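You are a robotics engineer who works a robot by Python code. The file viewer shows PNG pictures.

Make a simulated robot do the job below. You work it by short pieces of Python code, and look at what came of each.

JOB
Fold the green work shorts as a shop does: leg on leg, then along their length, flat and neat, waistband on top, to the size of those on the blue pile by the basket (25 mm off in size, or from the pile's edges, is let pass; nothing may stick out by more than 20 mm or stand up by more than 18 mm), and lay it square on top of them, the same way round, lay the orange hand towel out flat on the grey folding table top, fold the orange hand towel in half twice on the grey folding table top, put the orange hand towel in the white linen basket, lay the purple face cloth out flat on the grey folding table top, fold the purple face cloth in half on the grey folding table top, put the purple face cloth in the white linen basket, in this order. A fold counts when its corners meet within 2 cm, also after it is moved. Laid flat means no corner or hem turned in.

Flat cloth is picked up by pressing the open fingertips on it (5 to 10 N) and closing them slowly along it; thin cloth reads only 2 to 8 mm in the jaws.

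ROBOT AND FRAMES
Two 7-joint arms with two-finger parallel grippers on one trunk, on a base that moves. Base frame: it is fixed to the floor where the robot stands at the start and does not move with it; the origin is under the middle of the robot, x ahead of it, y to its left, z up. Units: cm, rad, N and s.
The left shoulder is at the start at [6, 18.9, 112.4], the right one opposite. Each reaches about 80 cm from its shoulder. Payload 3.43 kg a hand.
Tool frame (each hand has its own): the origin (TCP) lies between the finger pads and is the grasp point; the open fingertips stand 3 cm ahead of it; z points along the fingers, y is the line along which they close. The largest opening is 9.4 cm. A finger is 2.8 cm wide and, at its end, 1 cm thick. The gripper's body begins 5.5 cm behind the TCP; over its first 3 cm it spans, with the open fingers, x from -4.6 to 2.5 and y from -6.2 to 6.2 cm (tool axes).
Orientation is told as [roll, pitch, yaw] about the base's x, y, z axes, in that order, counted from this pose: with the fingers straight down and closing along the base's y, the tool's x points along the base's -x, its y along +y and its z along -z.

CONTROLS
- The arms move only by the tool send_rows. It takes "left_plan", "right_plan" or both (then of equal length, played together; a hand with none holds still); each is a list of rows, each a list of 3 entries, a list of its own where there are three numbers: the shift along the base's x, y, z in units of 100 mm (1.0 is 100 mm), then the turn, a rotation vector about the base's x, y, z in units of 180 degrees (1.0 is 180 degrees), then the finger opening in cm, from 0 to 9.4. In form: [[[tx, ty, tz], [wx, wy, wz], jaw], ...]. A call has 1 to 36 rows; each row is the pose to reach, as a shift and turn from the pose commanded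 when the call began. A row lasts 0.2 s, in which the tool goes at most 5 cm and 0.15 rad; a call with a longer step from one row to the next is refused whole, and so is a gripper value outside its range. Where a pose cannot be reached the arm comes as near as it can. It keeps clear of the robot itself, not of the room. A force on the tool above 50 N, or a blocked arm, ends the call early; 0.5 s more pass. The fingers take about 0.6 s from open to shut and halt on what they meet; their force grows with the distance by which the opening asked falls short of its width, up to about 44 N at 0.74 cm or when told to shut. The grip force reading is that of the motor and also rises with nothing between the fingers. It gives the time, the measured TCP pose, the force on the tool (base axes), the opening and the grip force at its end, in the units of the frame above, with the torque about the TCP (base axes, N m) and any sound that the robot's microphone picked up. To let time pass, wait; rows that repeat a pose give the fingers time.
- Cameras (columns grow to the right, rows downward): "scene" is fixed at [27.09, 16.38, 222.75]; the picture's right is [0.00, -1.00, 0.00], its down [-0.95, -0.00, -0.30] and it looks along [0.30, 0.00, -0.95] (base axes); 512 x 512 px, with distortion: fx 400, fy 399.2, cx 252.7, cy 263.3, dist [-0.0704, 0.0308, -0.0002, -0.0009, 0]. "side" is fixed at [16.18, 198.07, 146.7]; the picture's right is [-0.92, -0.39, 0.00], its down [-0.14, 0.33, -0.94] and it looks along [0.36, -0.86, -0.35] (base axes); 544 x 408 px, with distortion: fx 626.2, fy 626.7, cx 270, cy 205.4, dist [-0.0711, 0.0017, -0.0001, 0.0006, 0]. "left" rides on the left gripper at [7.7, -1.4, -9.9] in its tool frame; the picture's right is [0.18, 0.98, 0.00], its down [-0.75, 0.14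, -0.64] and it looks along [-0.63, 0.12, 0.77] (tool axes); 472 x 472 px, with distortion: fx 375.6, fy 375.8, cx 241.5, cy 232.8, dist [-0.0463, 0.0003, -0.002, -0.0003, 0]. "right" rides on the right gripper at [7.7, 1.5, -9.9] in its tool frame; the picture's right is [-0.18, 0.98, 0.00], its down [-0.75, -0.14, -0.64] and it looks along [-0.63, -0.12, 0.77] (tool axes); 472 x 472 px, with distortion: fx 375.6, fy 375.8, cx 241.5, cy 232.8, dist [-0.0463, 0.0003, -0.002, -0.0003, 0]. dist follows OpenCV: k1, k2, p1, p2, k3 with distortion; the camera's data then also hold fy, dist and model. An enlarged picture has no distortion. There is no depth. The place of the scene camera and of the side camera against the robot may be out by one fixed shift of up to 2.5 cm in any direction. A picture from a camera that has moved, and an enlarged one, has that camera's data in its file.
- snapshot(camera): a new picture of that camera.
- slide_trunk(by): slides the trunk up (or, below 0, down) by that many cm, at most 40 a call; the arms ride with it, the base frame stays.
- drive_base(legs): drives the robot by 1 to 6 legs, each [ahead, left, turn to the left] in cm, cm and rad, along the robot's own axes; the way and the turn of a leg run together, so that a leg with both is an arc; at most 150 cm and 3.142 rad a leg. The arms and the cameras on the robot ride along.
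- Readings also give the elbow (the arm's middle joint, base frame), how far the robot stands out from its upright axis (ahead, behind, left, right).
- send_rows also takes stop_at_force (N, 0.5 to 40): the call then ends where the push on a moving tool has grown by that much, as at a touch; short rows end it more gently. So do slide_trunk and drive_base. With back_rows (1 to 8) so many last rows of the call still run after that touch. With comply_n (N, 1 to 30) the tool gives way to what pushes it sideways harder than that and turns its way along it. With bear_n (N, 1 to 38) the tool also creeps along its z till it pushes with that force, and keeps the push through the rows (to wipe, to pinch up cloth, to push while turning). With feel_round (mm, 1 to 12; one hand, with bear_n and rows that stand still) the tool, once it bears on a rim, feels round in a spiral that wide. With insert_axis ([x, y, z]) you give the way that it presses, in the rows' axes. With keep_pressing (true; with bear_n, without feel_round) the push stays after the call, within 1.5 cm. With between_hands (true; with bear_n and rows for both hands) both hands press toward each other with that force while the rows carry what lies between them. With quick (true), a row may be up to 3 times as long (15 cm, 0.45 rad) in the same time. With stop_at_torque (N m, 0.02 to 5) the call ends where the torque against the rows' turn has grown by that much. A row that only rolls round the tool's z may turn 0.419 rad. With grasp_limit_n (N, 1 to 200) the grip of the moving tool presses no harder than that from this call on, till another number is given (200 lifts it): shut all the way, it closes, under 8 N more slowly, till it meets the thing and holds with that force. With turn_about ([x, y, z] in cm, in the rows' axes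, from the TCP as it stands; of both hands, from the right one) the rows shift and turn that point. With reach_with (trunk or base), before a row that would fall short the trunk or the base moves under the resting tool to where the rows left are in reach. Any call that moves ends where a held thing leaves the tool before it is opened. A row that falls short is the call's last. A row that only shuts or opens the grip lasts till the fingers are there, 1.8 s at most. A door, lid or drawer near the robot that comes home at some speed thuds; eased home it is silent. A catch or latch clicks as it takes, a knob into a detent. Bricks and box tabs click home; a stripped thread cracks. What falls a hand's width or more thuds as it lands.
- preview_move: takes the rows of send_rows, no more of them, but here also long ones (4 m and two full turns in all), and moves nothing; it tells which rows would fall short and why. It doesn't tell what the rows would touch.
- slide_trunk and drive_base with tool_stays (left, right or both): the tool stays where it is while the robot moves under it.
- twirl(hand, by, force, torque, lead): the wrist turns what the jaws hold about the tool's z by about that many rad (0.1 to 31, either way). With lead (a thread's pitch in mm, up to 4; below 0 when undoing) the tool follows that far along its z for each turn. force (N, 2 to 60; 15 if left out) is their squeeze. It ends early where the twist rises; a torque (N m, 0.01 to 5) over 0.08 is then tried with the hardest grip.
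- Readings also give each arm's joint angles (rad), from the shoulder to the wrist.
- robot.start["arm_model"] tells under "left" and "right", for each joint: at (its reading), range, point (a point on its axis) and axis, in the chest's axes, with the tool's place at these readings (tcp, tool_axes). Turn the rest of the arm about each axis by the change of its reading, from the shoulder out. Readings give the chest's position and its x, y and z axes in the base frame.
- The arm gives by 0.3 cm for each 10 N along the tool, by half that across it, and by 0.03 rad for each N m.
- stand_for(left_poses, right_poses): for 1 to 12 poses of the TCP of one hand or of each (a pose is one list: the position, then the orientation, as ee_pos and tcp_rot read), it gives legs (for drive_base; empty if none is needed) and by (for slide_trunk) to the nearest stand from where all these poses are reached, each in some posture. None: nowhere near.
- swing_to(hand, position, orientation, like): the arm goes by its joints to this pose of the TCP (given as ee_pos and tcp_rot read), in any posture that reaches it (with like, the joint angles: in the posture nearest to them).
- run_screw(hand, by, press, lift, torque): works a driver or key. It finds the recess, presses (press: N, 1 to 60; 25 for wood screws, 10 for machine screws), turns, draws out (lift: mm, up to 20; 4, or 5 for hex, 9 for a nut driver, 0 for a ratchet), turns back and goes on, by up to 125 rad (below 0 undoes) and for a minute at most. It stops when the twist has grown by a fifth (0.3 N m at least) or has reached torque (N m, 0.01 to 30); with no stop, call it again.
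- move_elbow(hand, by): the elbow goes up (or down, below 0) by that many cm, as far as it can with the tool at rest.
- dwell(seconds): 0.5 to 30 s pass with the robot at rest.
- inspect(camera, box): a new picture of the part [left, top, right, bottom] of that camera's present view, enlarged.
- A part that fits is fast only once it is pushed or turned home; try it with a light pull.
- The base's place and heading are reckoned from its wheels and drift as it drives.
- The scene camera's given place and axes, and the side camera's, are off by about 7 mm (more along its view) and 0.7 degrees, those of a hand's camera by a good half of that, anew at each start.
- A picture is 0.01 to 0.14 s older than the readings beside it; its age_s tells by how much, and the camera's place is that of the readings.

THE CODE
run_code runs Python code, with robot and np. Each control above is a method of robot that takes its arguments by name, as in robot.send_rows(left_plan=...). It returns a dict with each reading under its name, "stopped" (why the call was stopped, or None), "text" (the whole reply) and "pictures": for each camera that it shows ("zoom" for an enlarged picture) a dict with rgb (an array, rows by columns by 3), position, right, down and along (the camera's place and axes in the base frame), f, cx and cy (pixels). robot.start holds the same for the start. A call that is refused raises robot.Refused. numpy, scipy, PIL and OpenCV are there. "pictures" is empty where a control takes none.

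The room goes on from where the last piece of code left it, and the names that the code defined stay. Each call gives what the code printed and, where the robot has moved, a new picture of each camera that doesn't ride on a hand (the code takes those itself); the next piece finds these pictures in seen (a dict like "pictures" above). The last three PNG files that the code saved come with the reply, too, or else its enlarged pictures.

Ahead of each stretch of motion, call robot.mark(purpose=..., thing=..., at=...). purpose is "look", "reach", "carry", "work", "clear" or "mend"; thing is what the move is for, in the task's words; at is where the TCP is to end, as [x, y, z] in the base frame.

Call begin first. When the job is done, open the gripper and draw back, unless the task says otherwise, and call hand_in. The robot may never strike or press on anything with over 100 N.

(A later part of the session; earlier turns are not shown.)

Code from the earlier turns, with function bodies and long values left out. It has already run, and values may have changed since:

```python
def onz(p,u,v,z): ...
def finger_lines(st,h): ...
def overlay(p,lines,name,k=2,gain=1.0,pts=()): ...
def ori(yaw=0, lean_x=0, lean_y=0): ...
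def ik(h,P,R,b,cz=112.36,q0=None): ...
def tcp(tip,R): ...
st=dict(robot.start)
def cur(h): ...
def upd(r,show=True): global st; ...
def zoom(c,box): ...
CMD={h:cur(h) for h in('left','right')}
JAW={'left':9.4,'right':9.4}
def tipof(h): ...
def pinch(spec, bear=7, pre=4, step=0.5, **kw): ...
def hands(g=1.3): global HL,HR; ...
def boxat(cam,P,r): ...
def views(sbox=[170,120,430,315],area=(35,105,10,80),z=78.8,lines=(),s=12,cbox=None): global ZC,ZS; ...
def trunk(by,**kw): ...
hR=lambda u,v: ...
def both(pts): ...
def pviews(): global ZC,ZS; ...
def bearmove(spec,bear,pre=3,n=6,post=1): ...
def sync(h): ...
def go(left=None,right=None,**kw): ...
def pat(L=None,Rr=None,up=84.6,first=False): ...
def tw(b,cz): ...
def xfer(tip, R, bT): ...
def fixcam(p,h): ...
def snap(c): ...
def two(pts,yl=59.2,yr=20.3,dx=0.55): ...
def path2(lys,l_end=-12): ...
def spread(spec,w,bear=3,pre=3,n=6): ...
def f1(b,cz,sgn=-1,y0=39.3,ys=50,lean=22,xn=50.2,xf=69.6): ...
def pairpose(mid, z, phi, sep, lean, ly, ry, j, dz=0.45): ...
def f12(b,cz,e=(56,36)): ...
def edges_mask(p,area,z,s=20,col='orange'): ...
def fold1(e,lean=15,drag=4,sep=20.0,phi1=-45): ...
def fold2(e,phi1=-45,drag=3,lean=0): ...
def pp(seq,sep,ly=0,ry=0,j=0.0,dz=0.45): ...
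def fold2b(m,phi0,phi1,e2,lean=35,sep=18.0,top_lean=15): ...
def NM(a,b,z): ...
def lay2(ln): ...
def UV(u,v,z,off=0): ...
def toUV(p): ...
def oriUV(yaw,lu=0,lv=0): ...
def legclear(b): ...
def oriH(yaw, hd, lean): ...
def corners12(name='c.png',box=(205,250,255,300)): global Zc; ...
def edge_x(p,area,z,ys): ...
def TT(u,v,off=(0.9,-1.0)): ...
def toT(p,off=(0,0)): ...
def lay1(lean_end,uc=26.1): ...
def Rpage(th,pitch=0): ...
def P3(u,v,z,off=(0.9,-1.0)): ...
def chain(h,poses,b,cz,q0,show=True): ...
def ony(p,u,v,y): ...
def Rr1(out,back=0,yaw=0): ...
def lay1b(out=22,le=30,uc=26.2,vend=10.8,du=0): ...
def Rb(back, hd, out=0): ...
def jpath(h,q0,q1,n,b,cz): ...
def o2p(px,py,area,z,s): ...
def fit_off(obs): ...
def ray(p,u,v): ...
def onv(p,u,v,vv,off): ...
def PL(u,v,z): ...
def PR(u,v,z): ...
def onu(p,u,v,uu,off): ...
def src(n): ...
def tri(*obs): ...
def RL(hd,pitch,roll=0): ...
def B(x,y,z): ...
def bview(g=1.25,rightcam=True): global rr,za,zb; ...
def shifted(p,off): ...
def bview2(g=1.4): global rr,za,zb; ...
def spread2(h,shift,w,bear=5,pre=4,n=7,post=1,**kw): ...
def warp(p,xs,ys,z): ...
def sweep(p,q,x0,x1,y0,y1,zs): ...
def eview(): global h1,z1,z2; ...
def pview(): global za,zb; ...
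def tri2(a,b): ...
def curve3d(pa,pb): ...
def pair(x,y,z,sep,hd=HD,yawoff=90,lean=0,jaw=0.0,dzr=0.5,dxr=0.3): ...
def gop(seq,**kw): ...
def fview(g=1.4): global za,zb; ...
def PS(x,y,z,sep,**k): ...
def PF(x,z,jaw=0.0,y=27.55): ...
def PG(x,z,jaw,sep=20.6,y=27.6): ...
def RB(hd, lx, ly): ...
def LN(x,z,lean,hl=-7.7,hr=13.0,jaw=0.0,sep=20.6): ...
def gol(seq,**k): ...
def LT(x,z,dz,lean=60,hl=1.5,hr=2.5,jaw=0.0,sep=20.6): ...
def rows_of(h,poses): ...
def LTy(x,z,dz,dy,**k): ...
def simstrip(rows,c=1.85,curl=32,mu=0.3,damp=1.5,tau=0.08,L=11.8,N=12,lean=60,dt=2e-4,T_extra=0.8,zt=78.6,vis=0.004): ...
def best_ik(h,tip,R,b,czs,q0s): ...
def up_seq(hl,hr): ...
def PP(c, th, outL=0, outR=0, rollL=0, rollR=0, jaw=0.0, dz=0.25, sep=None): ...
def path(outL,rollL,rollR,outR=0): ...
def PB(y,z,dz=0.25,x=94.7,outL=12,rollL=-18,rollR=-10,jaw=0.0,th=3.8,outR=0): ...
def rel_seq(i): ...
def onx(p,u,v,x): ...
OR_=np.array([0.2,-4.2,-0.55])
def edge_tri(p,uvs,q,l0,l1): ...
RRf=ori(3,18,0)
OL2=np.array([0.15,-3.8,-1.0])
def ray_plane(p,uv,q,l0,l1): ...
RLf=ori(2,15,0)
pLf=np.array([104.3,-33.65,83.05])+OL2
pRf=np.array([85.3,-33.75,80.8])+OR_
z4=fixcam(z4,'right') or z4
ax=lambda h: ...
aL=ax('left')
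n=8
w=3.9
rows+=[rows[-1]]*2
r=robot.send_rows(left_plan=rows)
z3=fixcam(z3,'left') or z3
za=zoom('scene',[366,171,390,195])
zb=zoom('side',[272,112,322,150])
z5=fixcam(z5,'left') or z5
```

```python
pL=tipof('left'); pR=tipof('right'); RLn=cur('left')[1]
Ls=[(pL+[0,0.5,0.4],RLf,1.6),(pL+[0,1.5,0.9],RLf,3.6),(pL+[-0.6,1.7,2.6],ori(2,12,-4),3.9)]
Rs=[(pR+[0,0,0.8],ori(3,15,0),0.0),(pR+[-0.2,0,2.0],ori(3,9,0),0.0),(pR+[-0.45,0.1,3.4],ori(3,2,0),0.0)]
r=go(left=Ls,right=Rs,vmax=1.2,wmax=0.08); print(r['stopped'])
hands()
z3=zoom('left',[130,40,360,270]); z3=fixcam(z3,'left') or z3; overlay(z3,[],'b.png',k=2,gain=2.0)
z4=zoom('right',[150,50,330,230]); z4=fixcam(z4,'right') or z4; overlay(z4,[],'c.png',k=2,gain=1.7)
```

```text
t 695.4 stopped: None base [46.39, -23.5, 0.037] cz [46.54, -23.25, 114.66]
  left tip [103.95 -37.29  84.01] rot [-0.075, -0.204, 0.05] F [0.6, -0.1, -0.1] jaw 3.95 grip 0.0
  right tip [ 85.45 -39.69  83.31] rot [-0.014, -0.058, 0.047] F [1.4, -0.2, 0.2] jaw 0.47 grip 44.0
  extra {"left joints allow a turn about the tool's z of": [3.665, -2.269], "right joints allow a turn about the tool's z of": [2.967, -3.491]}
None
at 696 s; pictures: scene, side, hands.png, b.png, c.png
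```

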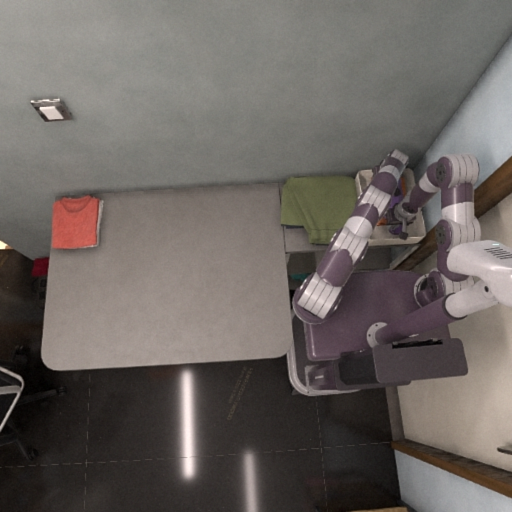

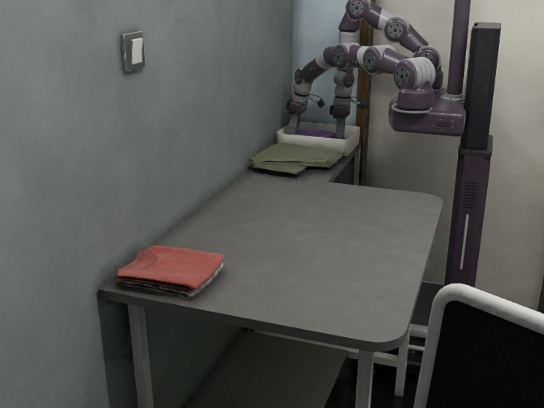

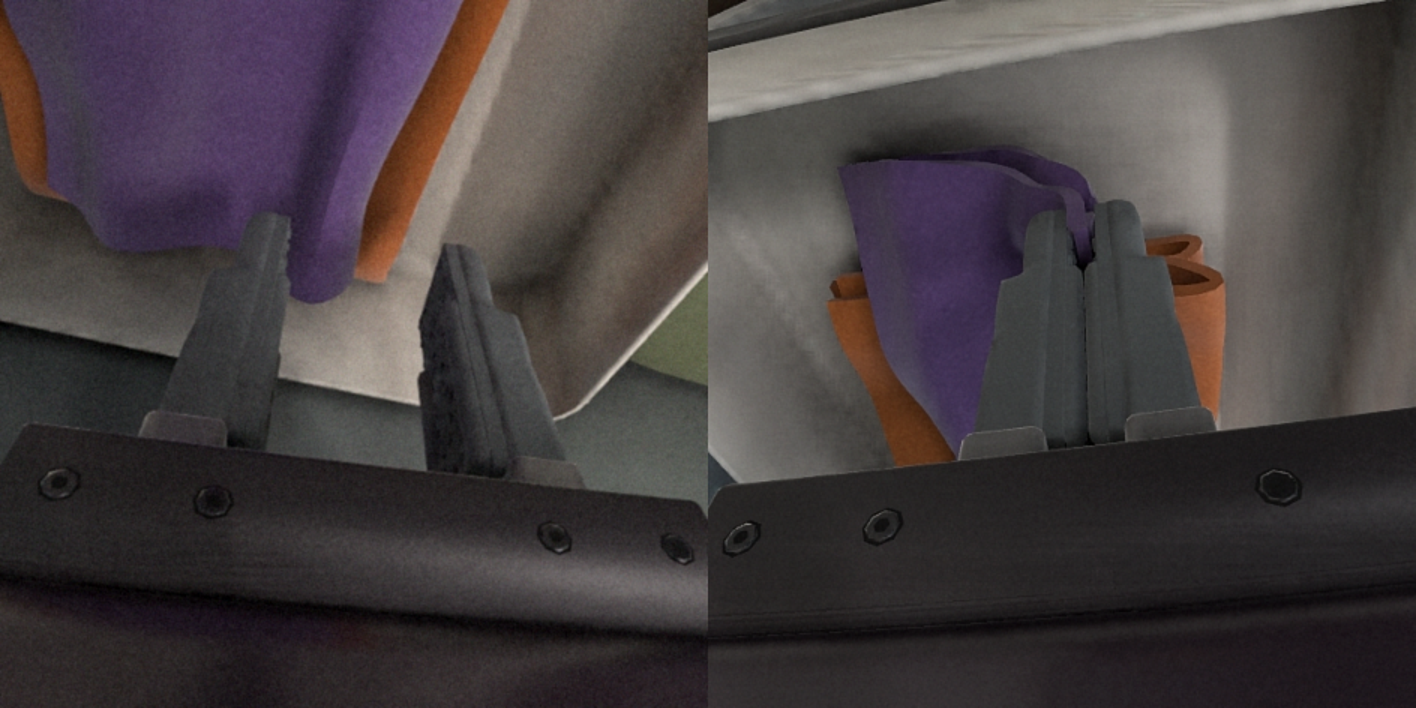

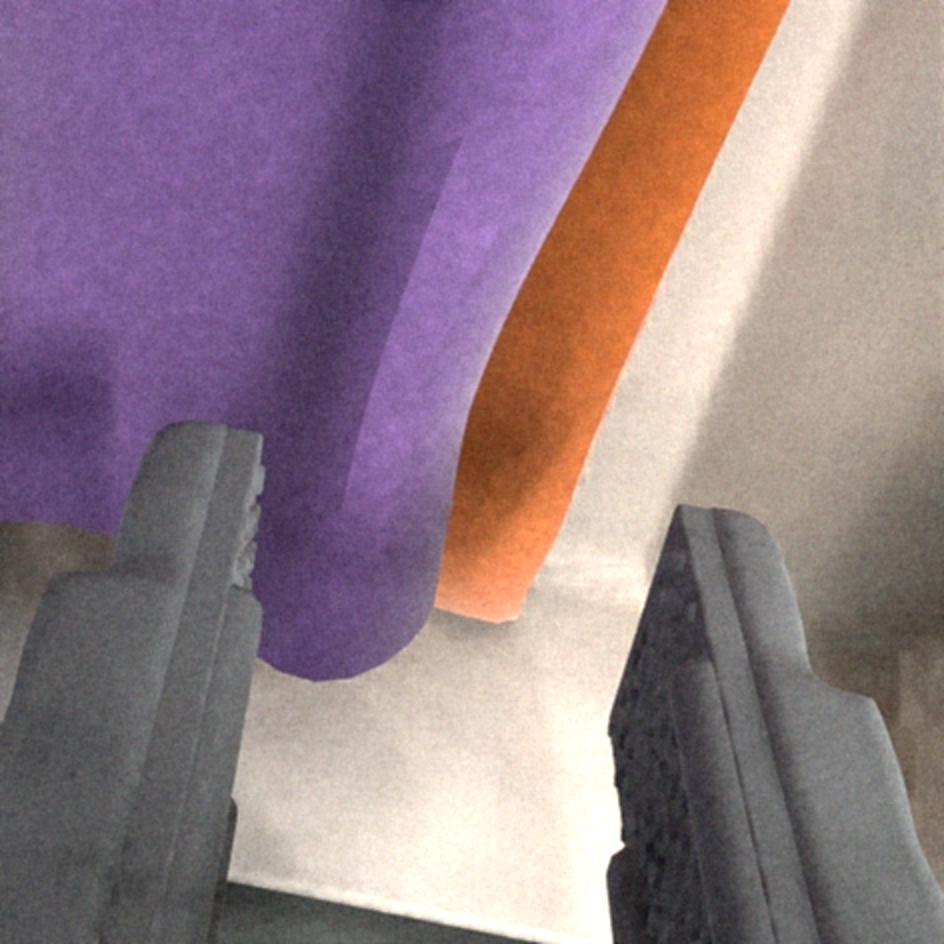

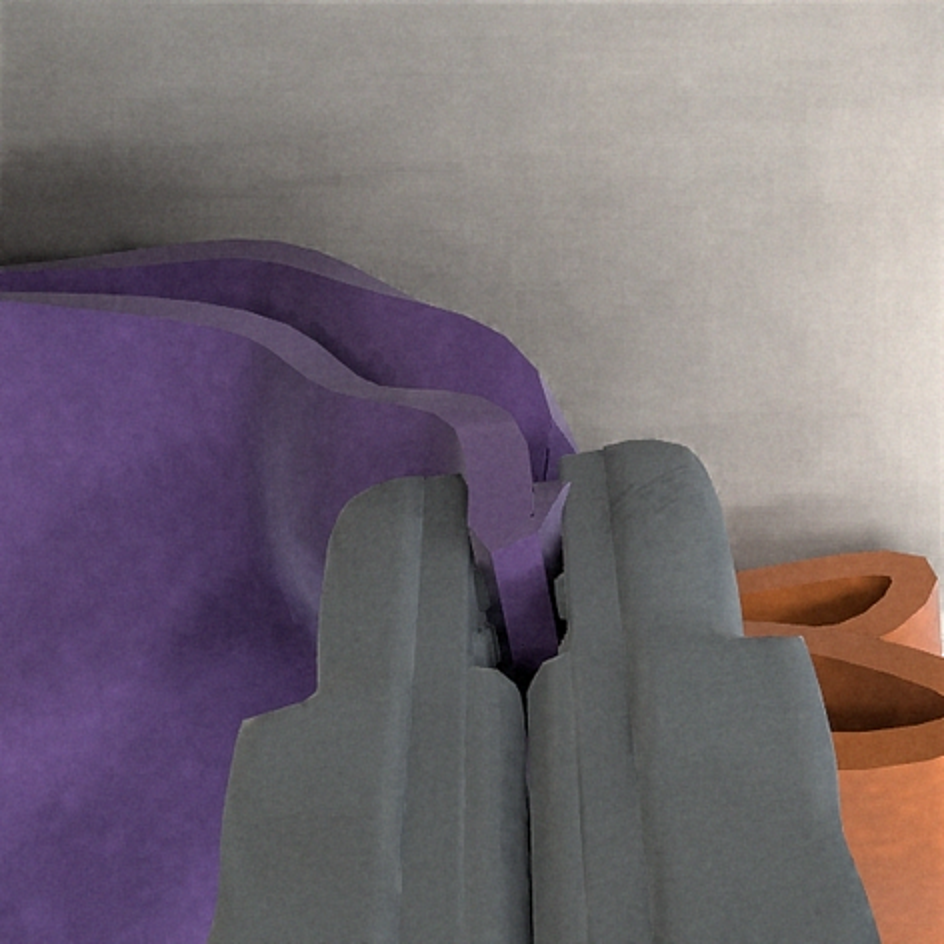

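```python
za=zoom('scene',[378,215,408,240]); overlay(za,[[p-OR_ for p in l] for l in finger_lines(st,'right')],'a.png',k=2,gain=1.7)
z4=zoom('right',[75,60,295,280]); z4=fixcam(z4,'right') or z4; overlay(z4,[],'c.png',k=2,gain=2.2)
zb=zoom('side',[272,112,362,152]); overlay(zb,[],'b.png',k=2,gain=1.8)
```

```text
at 696 s; pictures: a.png, c.png, b.png
```

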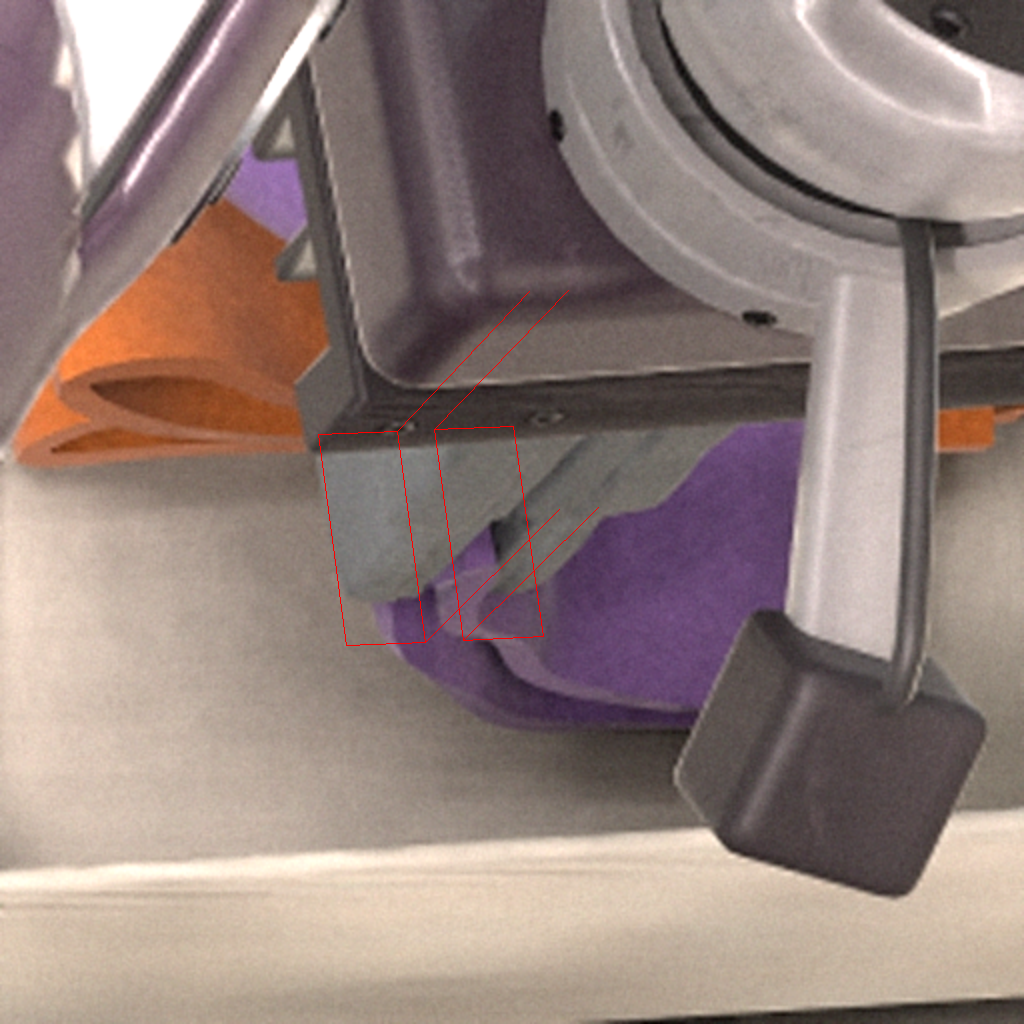

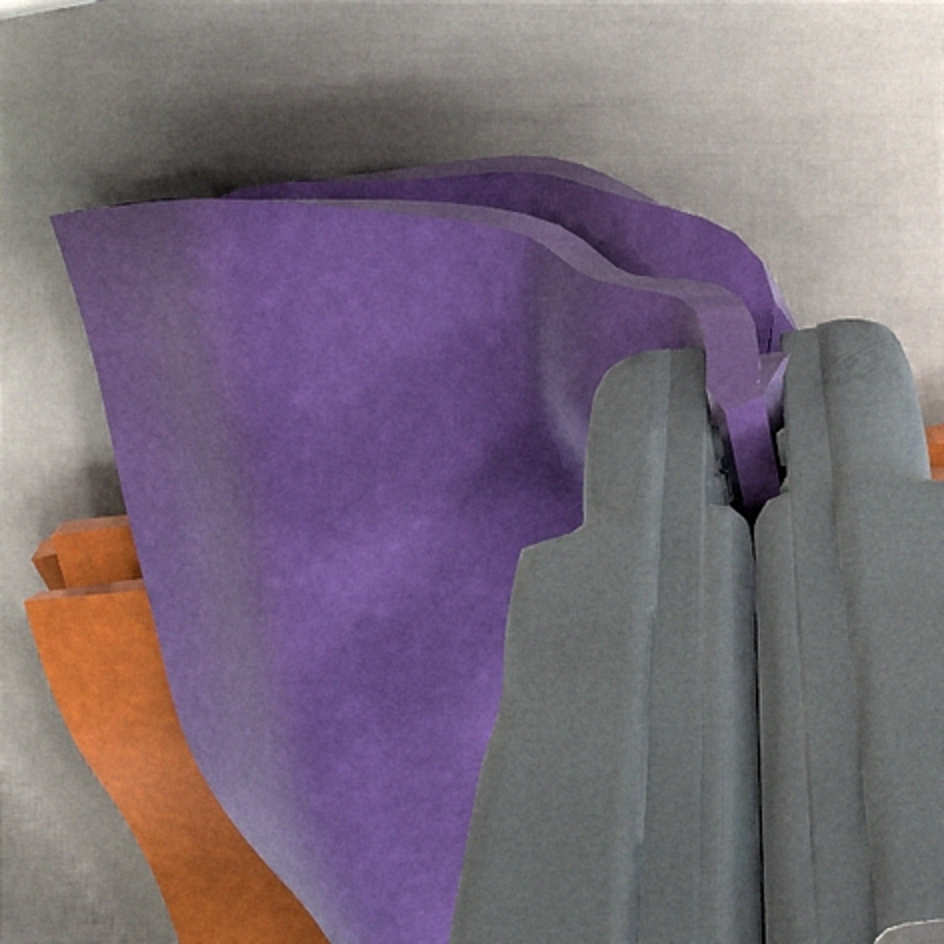

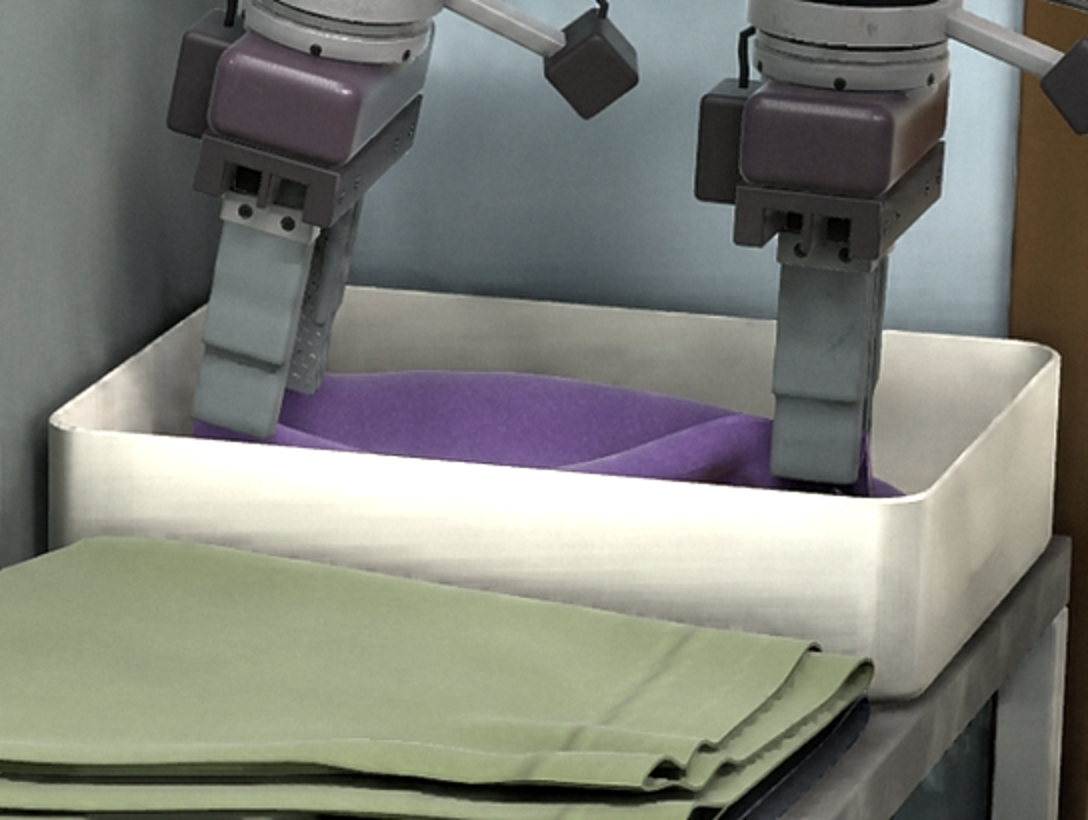

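```python
z3s=shifted(z3,OL2)
for z in (83.4,84.2):
    print(z,'crest',[onz(z3s,u/2,v/2,z).round(2).tolist() for u,v in((460,140),(400,310),(345,490),(322,680))])
for z in (82.4,83.2):
    print(z,'left extreme',[onz(z3s,u/2,v/2,z).round(2).tolist() for u,v in((600,130),(510,310),(465,430),(440,570))])
print('left tip',tipof('left')-OL2)
pR=tipof('right')
Rs=[(pR+[0,0.4,-0.2],ori(3,2,0),1.5),(pR+[0,1.0,0],ori(3,2,0),2.6),(pR+[0,1.4,1.2],ori(3,2,0),2.6)]
r=go(right=Rs,vmax=1.0); print(r['stopped'])
z4=zoom('right',[90,40,330,280]); z4=fixcam(z4,'right') or z4; overlay(z4,[],'c.png',k=2,gain=2.0)
za=zoom('scene',[375,212,410,240]); overlay(za,[],'a.png',k=2,gain=1.7)
```

```text
83.4 crest [[100.46, -34.36, 83.4], [102.27, -34.56, 83.4], [104.62, -34.72, 83.4], [107.69, -34.51, 83.4]]
84.2 crest [[100.03, -34.37, 84.2], [101.73, -34.55, 84.2], [103.93, -34.7, 84.2], [106.8, -34.51, 84.2]]
82.4 left extreme [[100.54, -33.12, 82.4], [102.62, -33.46, 82.4], [104.23, -33.58, 82.4], [106.36, -33.41, 82.4]]
83.2 left extreme [[100.14, -33.2, 83.2], [102.1, -33.52, 83.2], [103.62, -33.63, 83.2], [105.62, -33.47, 83.2]]
left tip [103.8  -33.49  85.01]
t 697.2 stopped: None base [46.39, -23.5, 0.037] cz [46.63, -23.27, 115.46]
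  left tip [104.   -37.32  84.  ] rot [-0.077, -0.204, 0.05] F [0.5, 0.1, 0.8] jaw 3.95 grip 0.1
  right tip [ 85.7  -38.46  84.59] rot [-0.021, -0.049, 0.047] F [0.0, -0.2, 0.0] jaw 2.6 grip 0.1
  extra {"right joints allow a turn about the tool's z of": [2.618, -3.491]}
None
at 697 s; pictures: scene, side, c.png, a.png
```

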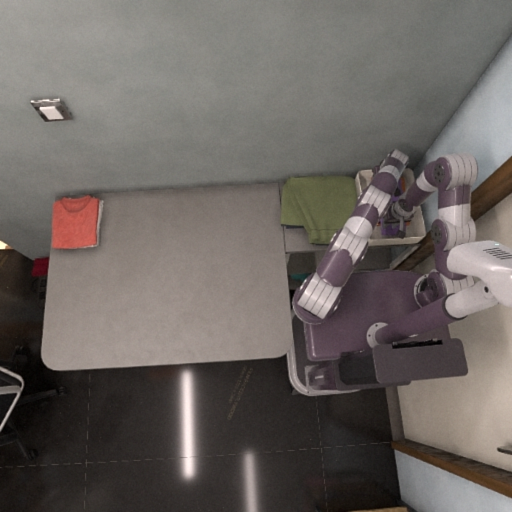

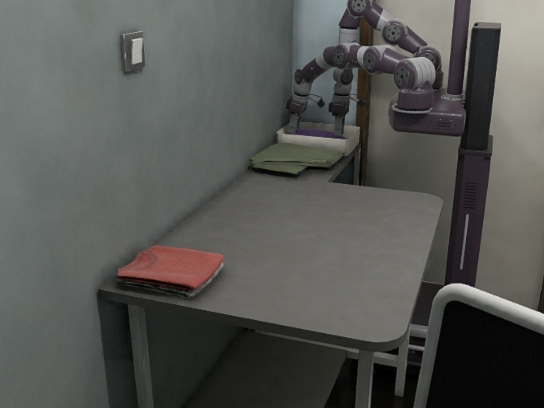

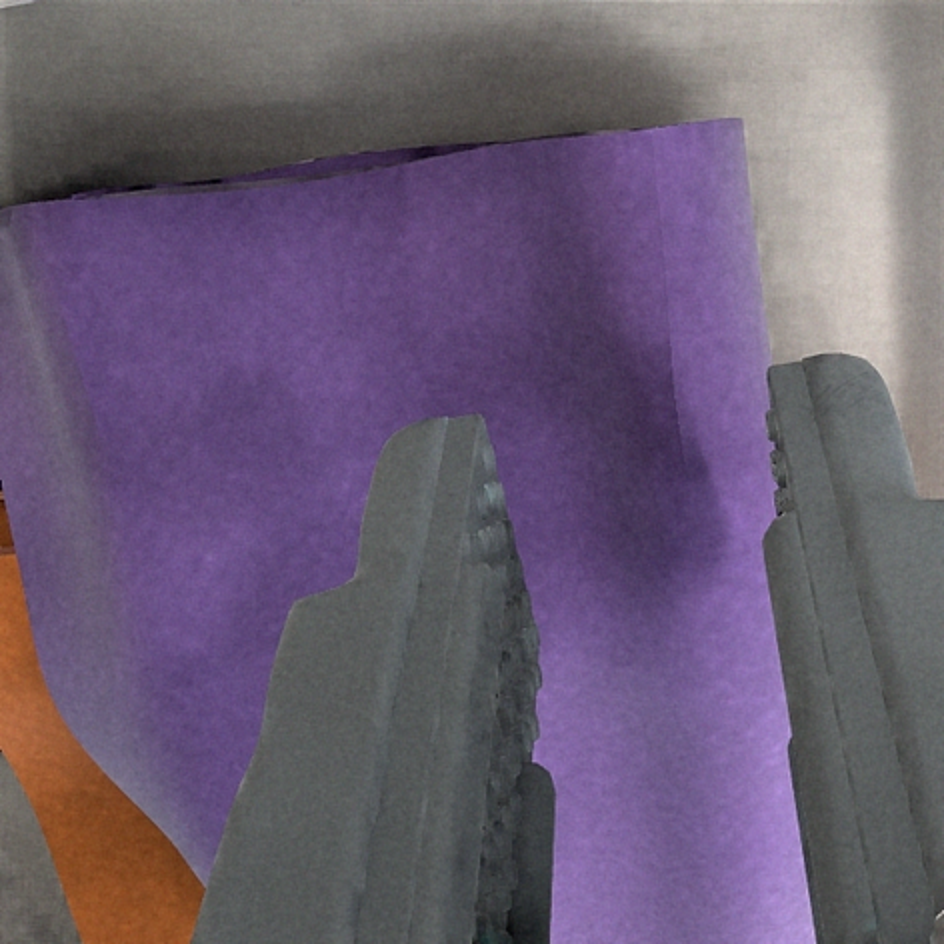

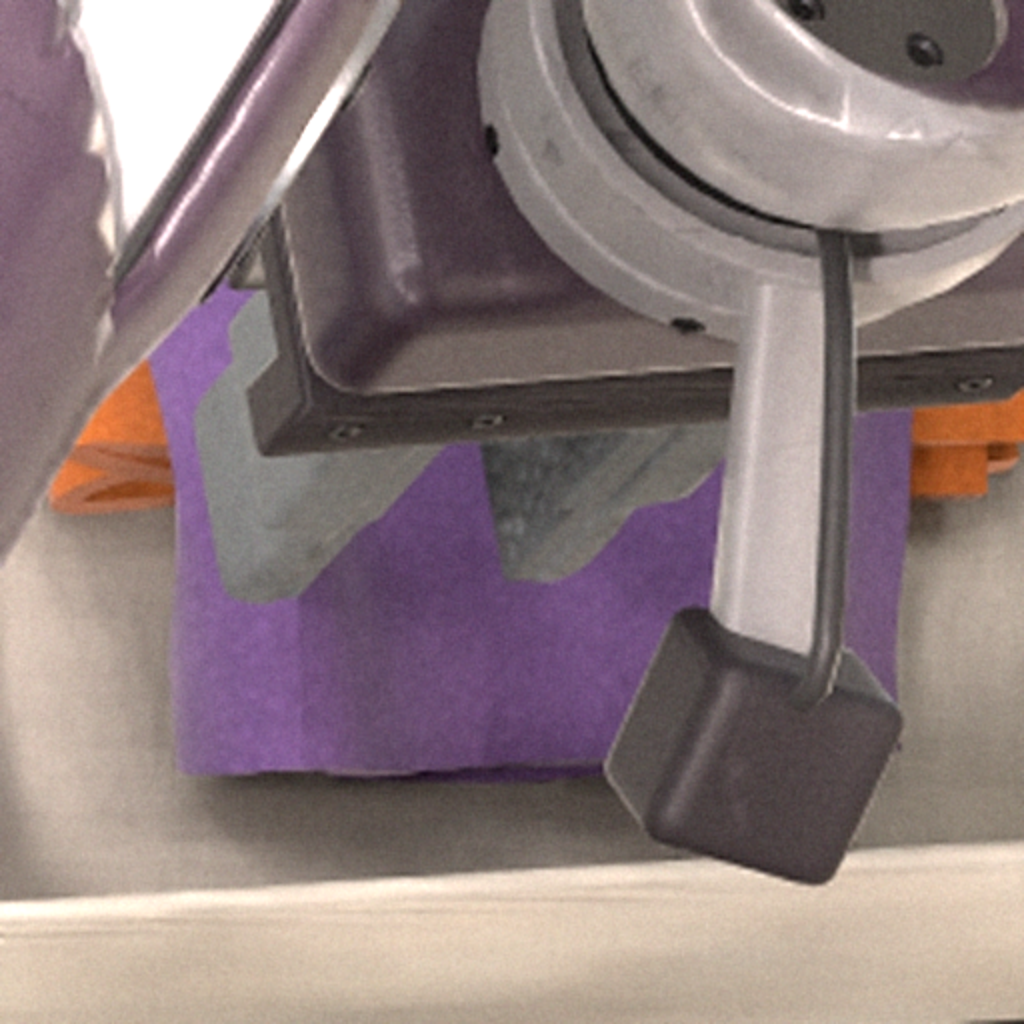

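```python
z4s=shifted(z4,OR_)
print('near fold corner',tri((z4s,741/2,120/2),(za,184/2,772/2)))
for z in (80.6,81.4): print(z,'edge',[onz(z4s,u/2,v/2,z).round(2).tolist() for u,v in((744,130),(757,240),(770,350))],'crest',[onz(z4s,u/2,v/2,z+0.7).round(2).tolist() for u,v in((653,150),(668,320),(680,450))])
print([onz(za,u/2,v/2,z).round(2).tolist() for u,v,z in((178,740,80.6),(172,640,81.2),(175,520,82),(152,360,82.8))])
```

```text
near fold corner (array([ 83.41, -32.75,  81.05]), [0.18, 0.18])
80.6 edge [[83.49, -32.73, 80.6], [84.82, -32.66, 80.6], [86.29, -32.59, 80.6]] crest [[83.32, -33.78, 81.3], [85.37, -33.83, 81.3], [87.18, -33.86, 81.3]]
81.4 edge [[83.2, -32.76, 81.4], [84.47, -32.7, 81.4], [85.87, -32.63, 81.4]] crest [[83.03, -33.76, 82.1], [84.98, -33.81, 82.1], [86.7, -33.84, 82.1]]
[[84.25, -32.87, 80.6], [85.44, -32.72, 81.2], [86.84, -32.65, 82.0], [88.81, -32.28, 82.8]]
at 697 s; pictures: none, as the robot has not moved
```

```python
RLf=ori(2,14,-1); RRf=ori(2,10,0)
pLf=np.array([103.9,-33.4,82.4])+OL2; pRf=np.array([85.0,-32.9,80.45])+OR_
pL=tipof('left'); pR=tipof('right')
Ls=[(np.r_[pLf[:2]+[0,0.15],83.9],ori(2,13,-2),2.6),(pLf+[0,0.1,1.2],RLf,2.6),(pLf,RLf,2.6)]
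Rs=[(np.r_[pRf[:2]+[0.1,0],83.6],ori(2,6,0),2.6),(pRf+[0,0,1.6],RRf,2.6),(pRf,RRf,2.6)]
r=go(left=Ls,right=Rs,vmax=1.0); print(r['stopped'])
hands()
z3=zoom('left',[160,70,340,250]); z3=fixcam(z3,'left') or z3; overlay(z3,[],'b.png',k=2,gain=2.0)
z4=zoom('right',[150,70,340,260]); z4=fixcam(z4,'right') or z4; overlay(z4,[],'c.png',k=2,gain=1.9)
```

```text
PREVIEW 6 rows: right hand would fall short: row 1 (row 1: the arm can't take that pose from this posture; short by 0.5 cm and 0.035 rad; another posture of the arm reaches the last pose; with reach_with the robot looks for a place from which the rows are in reach)
Traceback (most recent call last):
  File "code328", line 6, in <module>
    r=go(left=Ls,right=Rs,vmax=1.0); print(r['stopped'])
  File "code58", line 7, in go
    r=_go(left=left,right=right,**kw)
  File "code17", line 49, in go
    raise RuntimeError('not in reach')
RuntimeError: not in reach
at 697 s; pictures: scene, side
```

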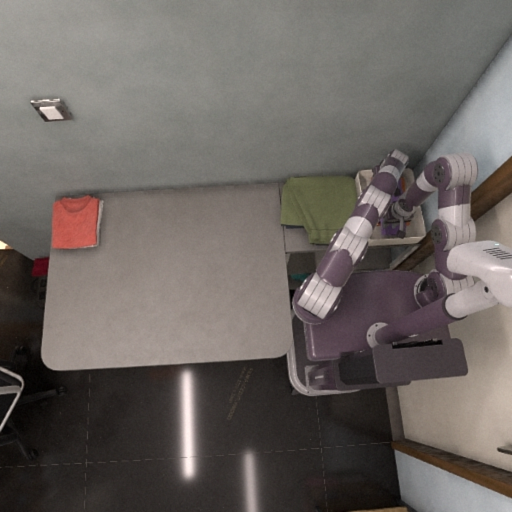

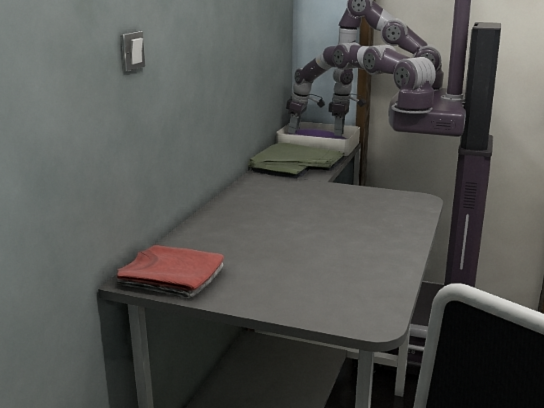

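```python
print(st['right_joint angles'])
b=tuple(st['robot x, y, heading']); cz=st['chest position'][2]
for lx,ly in((10,0),(10,-8),(6,-8),(3,-8),(0,-8),(3,0),(0,0),(8,-12)):
    RRf=ori(2,lx,ly)
    Rs=[(np.r_[pRf[:2]+[0.1,0],83.6],ori(2,(lx+2)/2,ly*0.6),2.6),(pRf+[0,0,1.6],RRf,2.6),(pRf,RRf,2.6)]
    q,e=ik('right',tcp(pRf,RRf),RRf,b,cz,np.array(st['right_joint angles']))
    print(lx,ly,q.round(2),end=' '); go(left=Ls,right=Rs,vmax=1.0,dry=True)
```

```text
[-0.084, 0.925, -0.218, 2.347, -0.604, 0.045, 0.679]
10 0 [-0.14  1.06 -0.15  2.36  0.1  -0.3   0.04] PREVIEW 6 rows: right hand would fall short: row 1 (row 1: the arm can't take that pose from this posture; short by 0.5 cm and 0.035 rad; another posture of the arm reaches the last pose; with reach_with the robot looks for a place from which the rows are in reach)
10 -8 [-0.25  0.28  1.21  1.45 -1.2   0.19  1.42] PREVIEW 6 rows: right hand would fall short: row 1 (row 1: the arm can't take that pose from this posture; short by 0.6 cm and 0.052 rad; another posture of the arm reaches the last pose; with reach_with the robot looks for a place from which the rows are in reach)
6 -8 [-0.24  0.48  0.89  1.63 -1.13  0.18  1.35] PREVIEW 6 rows: right hand would fall short: row 1 (row 1: the arm can't take that pose from this posture; short by 0.6 cm and 0.052 rad; another posture of the arm reaches the last pose; with reach_with the robot looks for a place from which the rows are in reach)
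3 -8 [-0.23  0.67  0.58  1.8  -1.07  0.17  1.29] PREVIEW 6 rows: every row is in reach
0 -8 [-0.22  0.98  0.03  2.09 -1.    0.16  1.22] PREVIEW 6 rows: every row is in reach
3 0 [-0.12  1.08 -0.19  2.28  0.12 -0.07  0.01] PREVIEW 6 rows: every row is in reach
0 0 [-0.12  1.08 -0.19  2.23  0.    0.02  0.12] PREVIEW 6 rows: every row is in reach
8 -12 [-0.29  0.47  0.92  1.61 -1.3   0.25  1.56] PREVIEW 6 rows: left hand would fall short: row 4, 5, 6 (row 4: the arm would meet the other arm; short by 0.6 cm and 0.0 rad; another posture of the arm reaches the last pose; with reach_with the robot looks for a place from which the rows are in reach)
right hand would fall short: row 1 (row 1: the arm can't take that pose from this posture; short by 0.7 cm and 0.052 rad; another posture of the arm reaches the last pose; with reach_with the robot looks for a place from which the rows are in reach)
at 697 s; pictures: scene, side
```

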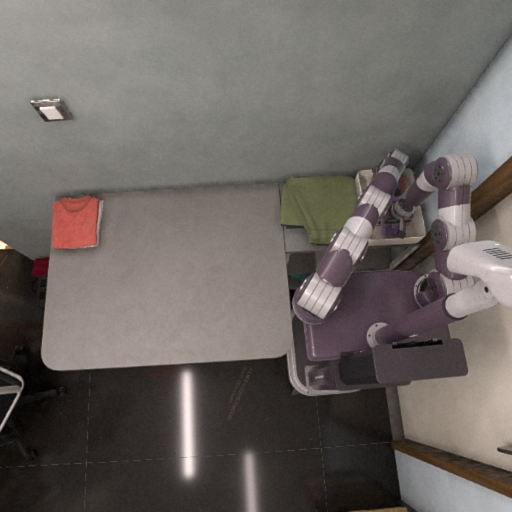

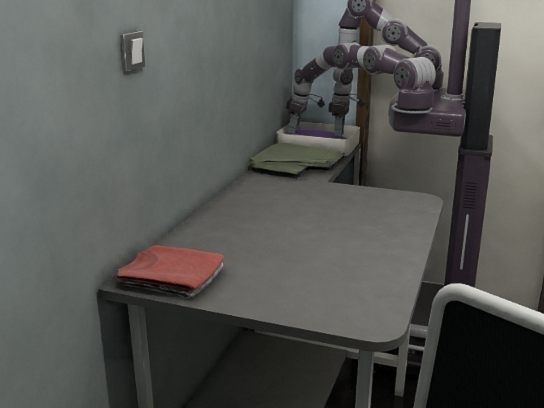

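```python
RRf=ori(2,2,-6); pRf=np.array([84.8,-32.9,80.4])+OR_
Rs=[(np.r_[pRf[:2]+[0.1,0],83.6],ori(2,2,-3.5),2.6),(pRf+[0,0,1.6],RRf,2.6),(pRf,RRf,2.6)]
r=go(left=Ls,right=Rs,vmax=1.0); print(r['stopped'])
hands()
z3=zoom('left',[160,70,340,250]); z3=fixcam(z3,'left') or z3; overlay(z3,[],'b.png',k=2,gain=2.0)
z4=zoom('right',[150,70,340,260]); z4=fixcam(z4,'right') or z4; overlay(z4,[],'c.png',k=2,gain=1.9)
```

```text
t 699.5 stopped: None base [46.39, -23.5, 0.037] cz [46.61, -23.24, 114.46]
  left tip [104.08 -37.21  81.46] rot [-0.028, -0.237, 0.04] F [0.5, 0.2, 0.8] jaw 2.65 grip 0.1
  right tip [ 85.16 -37.31  79.96] rot [-0.133, -0.051, 0.028] F [0.5, -0.4, 0.4] jaw 2.6 grip 0.1
  extra {"left joints allow a turn about the tool's z of": [3.665, -2.269], "right joints allow a turn about the tool's z of": [2.443, 0.0]}
None
at 700 s; pictures: scene, side, hands.png, b.png, c.png
```

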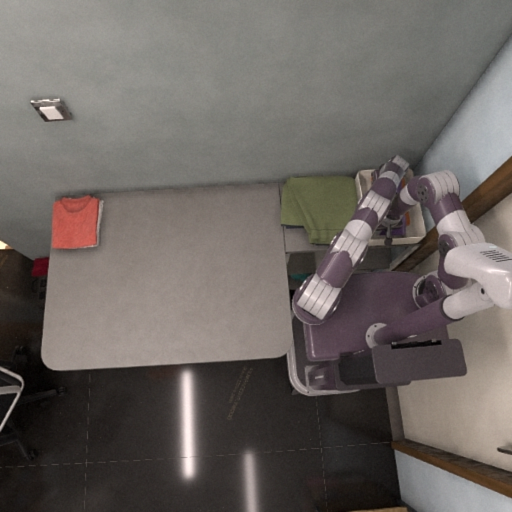

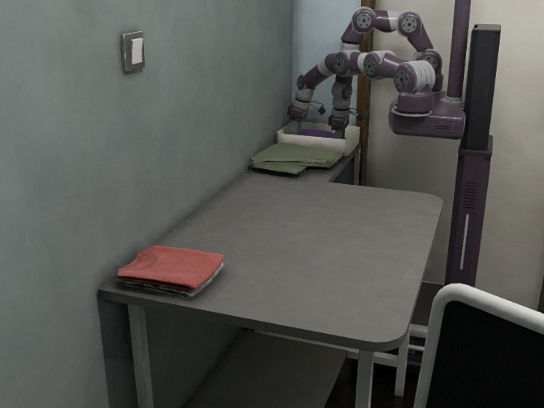

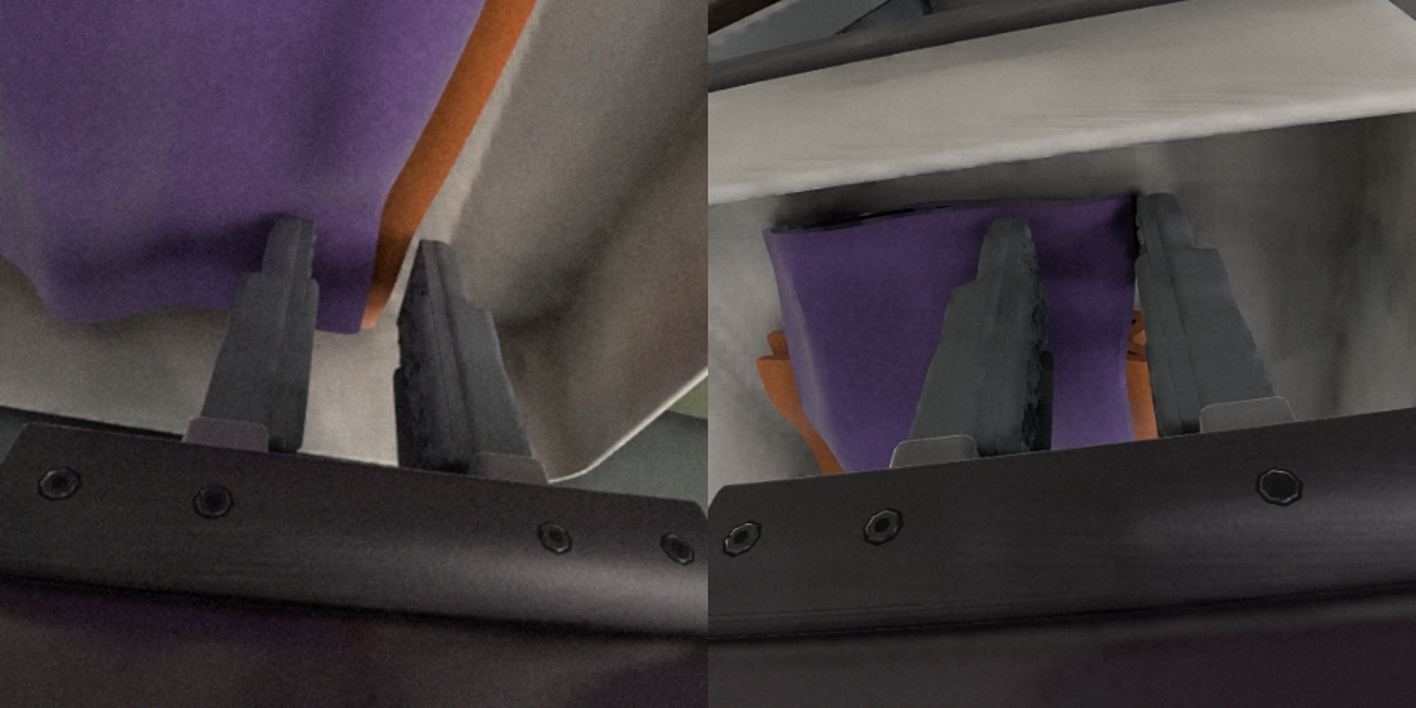

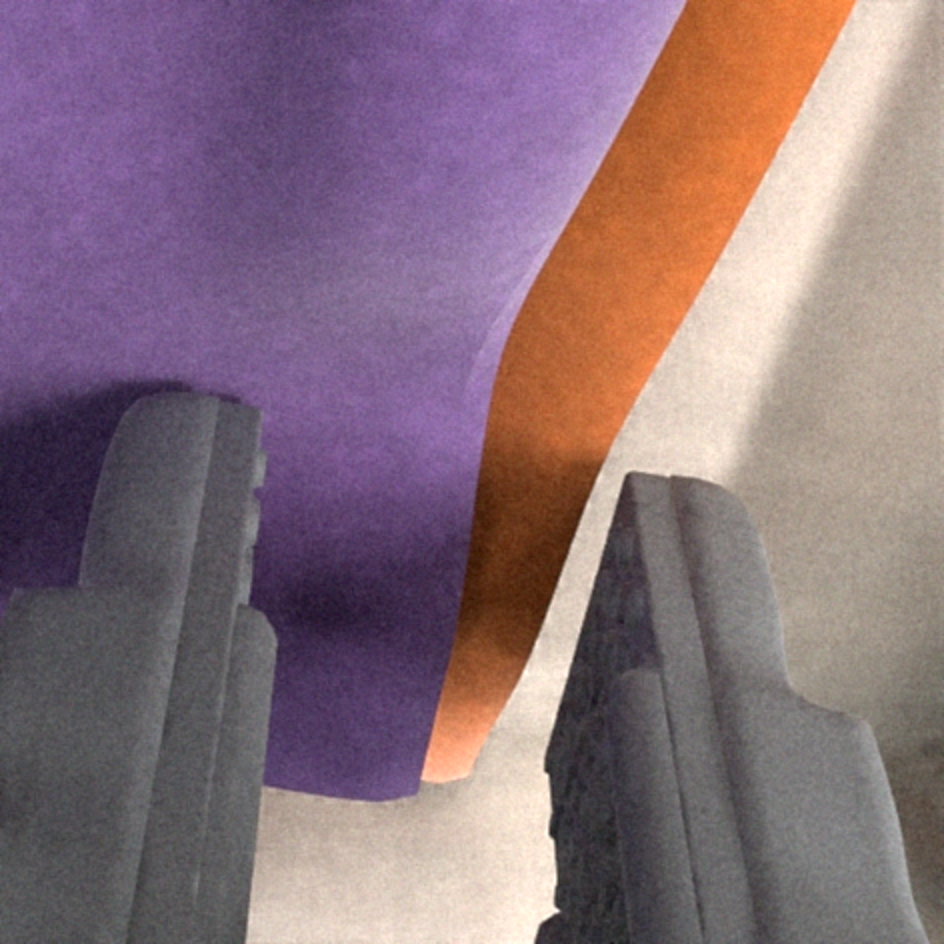

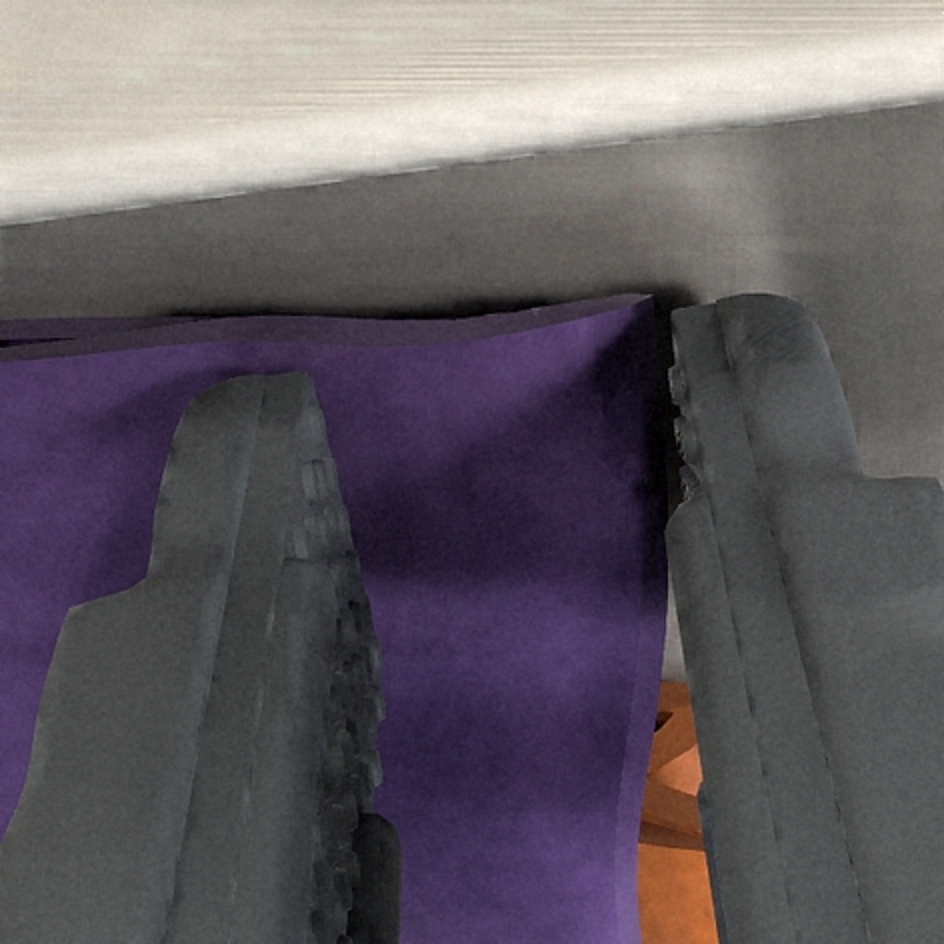

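```python
r=pinch({'right':-1.05*ax('right')},bear=3.0,pre=3,step=0.4)
pL=tipof('left'); x0=104.05
Ls=[(np.array([x0,-37.2,83.0]),RLf,2.6),(np.array([x0,-36.65,83.75]),RLf,2.6),(np.array([x0,-36.7,82.9]),RLf,2.6),(np.array([x0,-37.6,82.2]),RLf,2.6),(np.array([x0,-38.2,81.45]),RLf,2.6)]
pl=rows_of('left',[Ls[0],Ls[1],Ls[1],Ls[2],Ls[3],Ls[4]])
r=robot.send_rows(left_plan=pl); upd(r); CMD['left']=(tcp(Ls[-1][0],RLf),RLf)
hands()
z3=zoom('left',[160,70,340,250]); z3=fixcam(z3,'left') or z3; overlay(z3,[],'b.png',k=2,gain=2.0)
z4=zoom('right',[150,70,340,260]); z4=fixcam(z4,'right') or z4; overlay(z4,[],'c.png',k=2,gain=1.9)
```

```text
t 702.3 stopped: None base [46.39, -23.5, 0.037] cz [46.59, -23.23, 114.46]
  left tip [104.06 -37.2   81.47] rot [-0.028, -0.237, 0.04] F [0.5, 0.3, 1.0] jaw 2.65 grip 0.0
  right tip [ 85.3  -38.46  79.41] rot [-0.129, -0.049, 0.028] F [0.5, 0.6, 2.0] jaw 0.39 grip 28.2
  extra {'left_mean force': [0.39, 0.38, 0.98], 'right_mean force': [0.62, 0.05, 1.32], "right joints allow a turn about the tool's z of": [2.443, -2.443]}
t 703.8 stopped: None base [46.39, -23.5, 0.037] cz [46.59, -23.24, 114.46]
  left tip [104.1  -38.19  81.4 ] rot [-0.026, -0.237, 0.039] F [0.7, 0.1, 1.0] jaw 2.65 grip 0.0
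  right tip [ 85.31 -38.46  79.42] rot [-0.129, -0.049, 0.03] F [0.4, 0.3, 1.8] jaw 0.39 grip 29.6
  extra {"left joints allow a turn about the tool's z of": [3.665, -2.269]}
at 704 s; pictures: scene, side, hands.png, b.png, c.png
```

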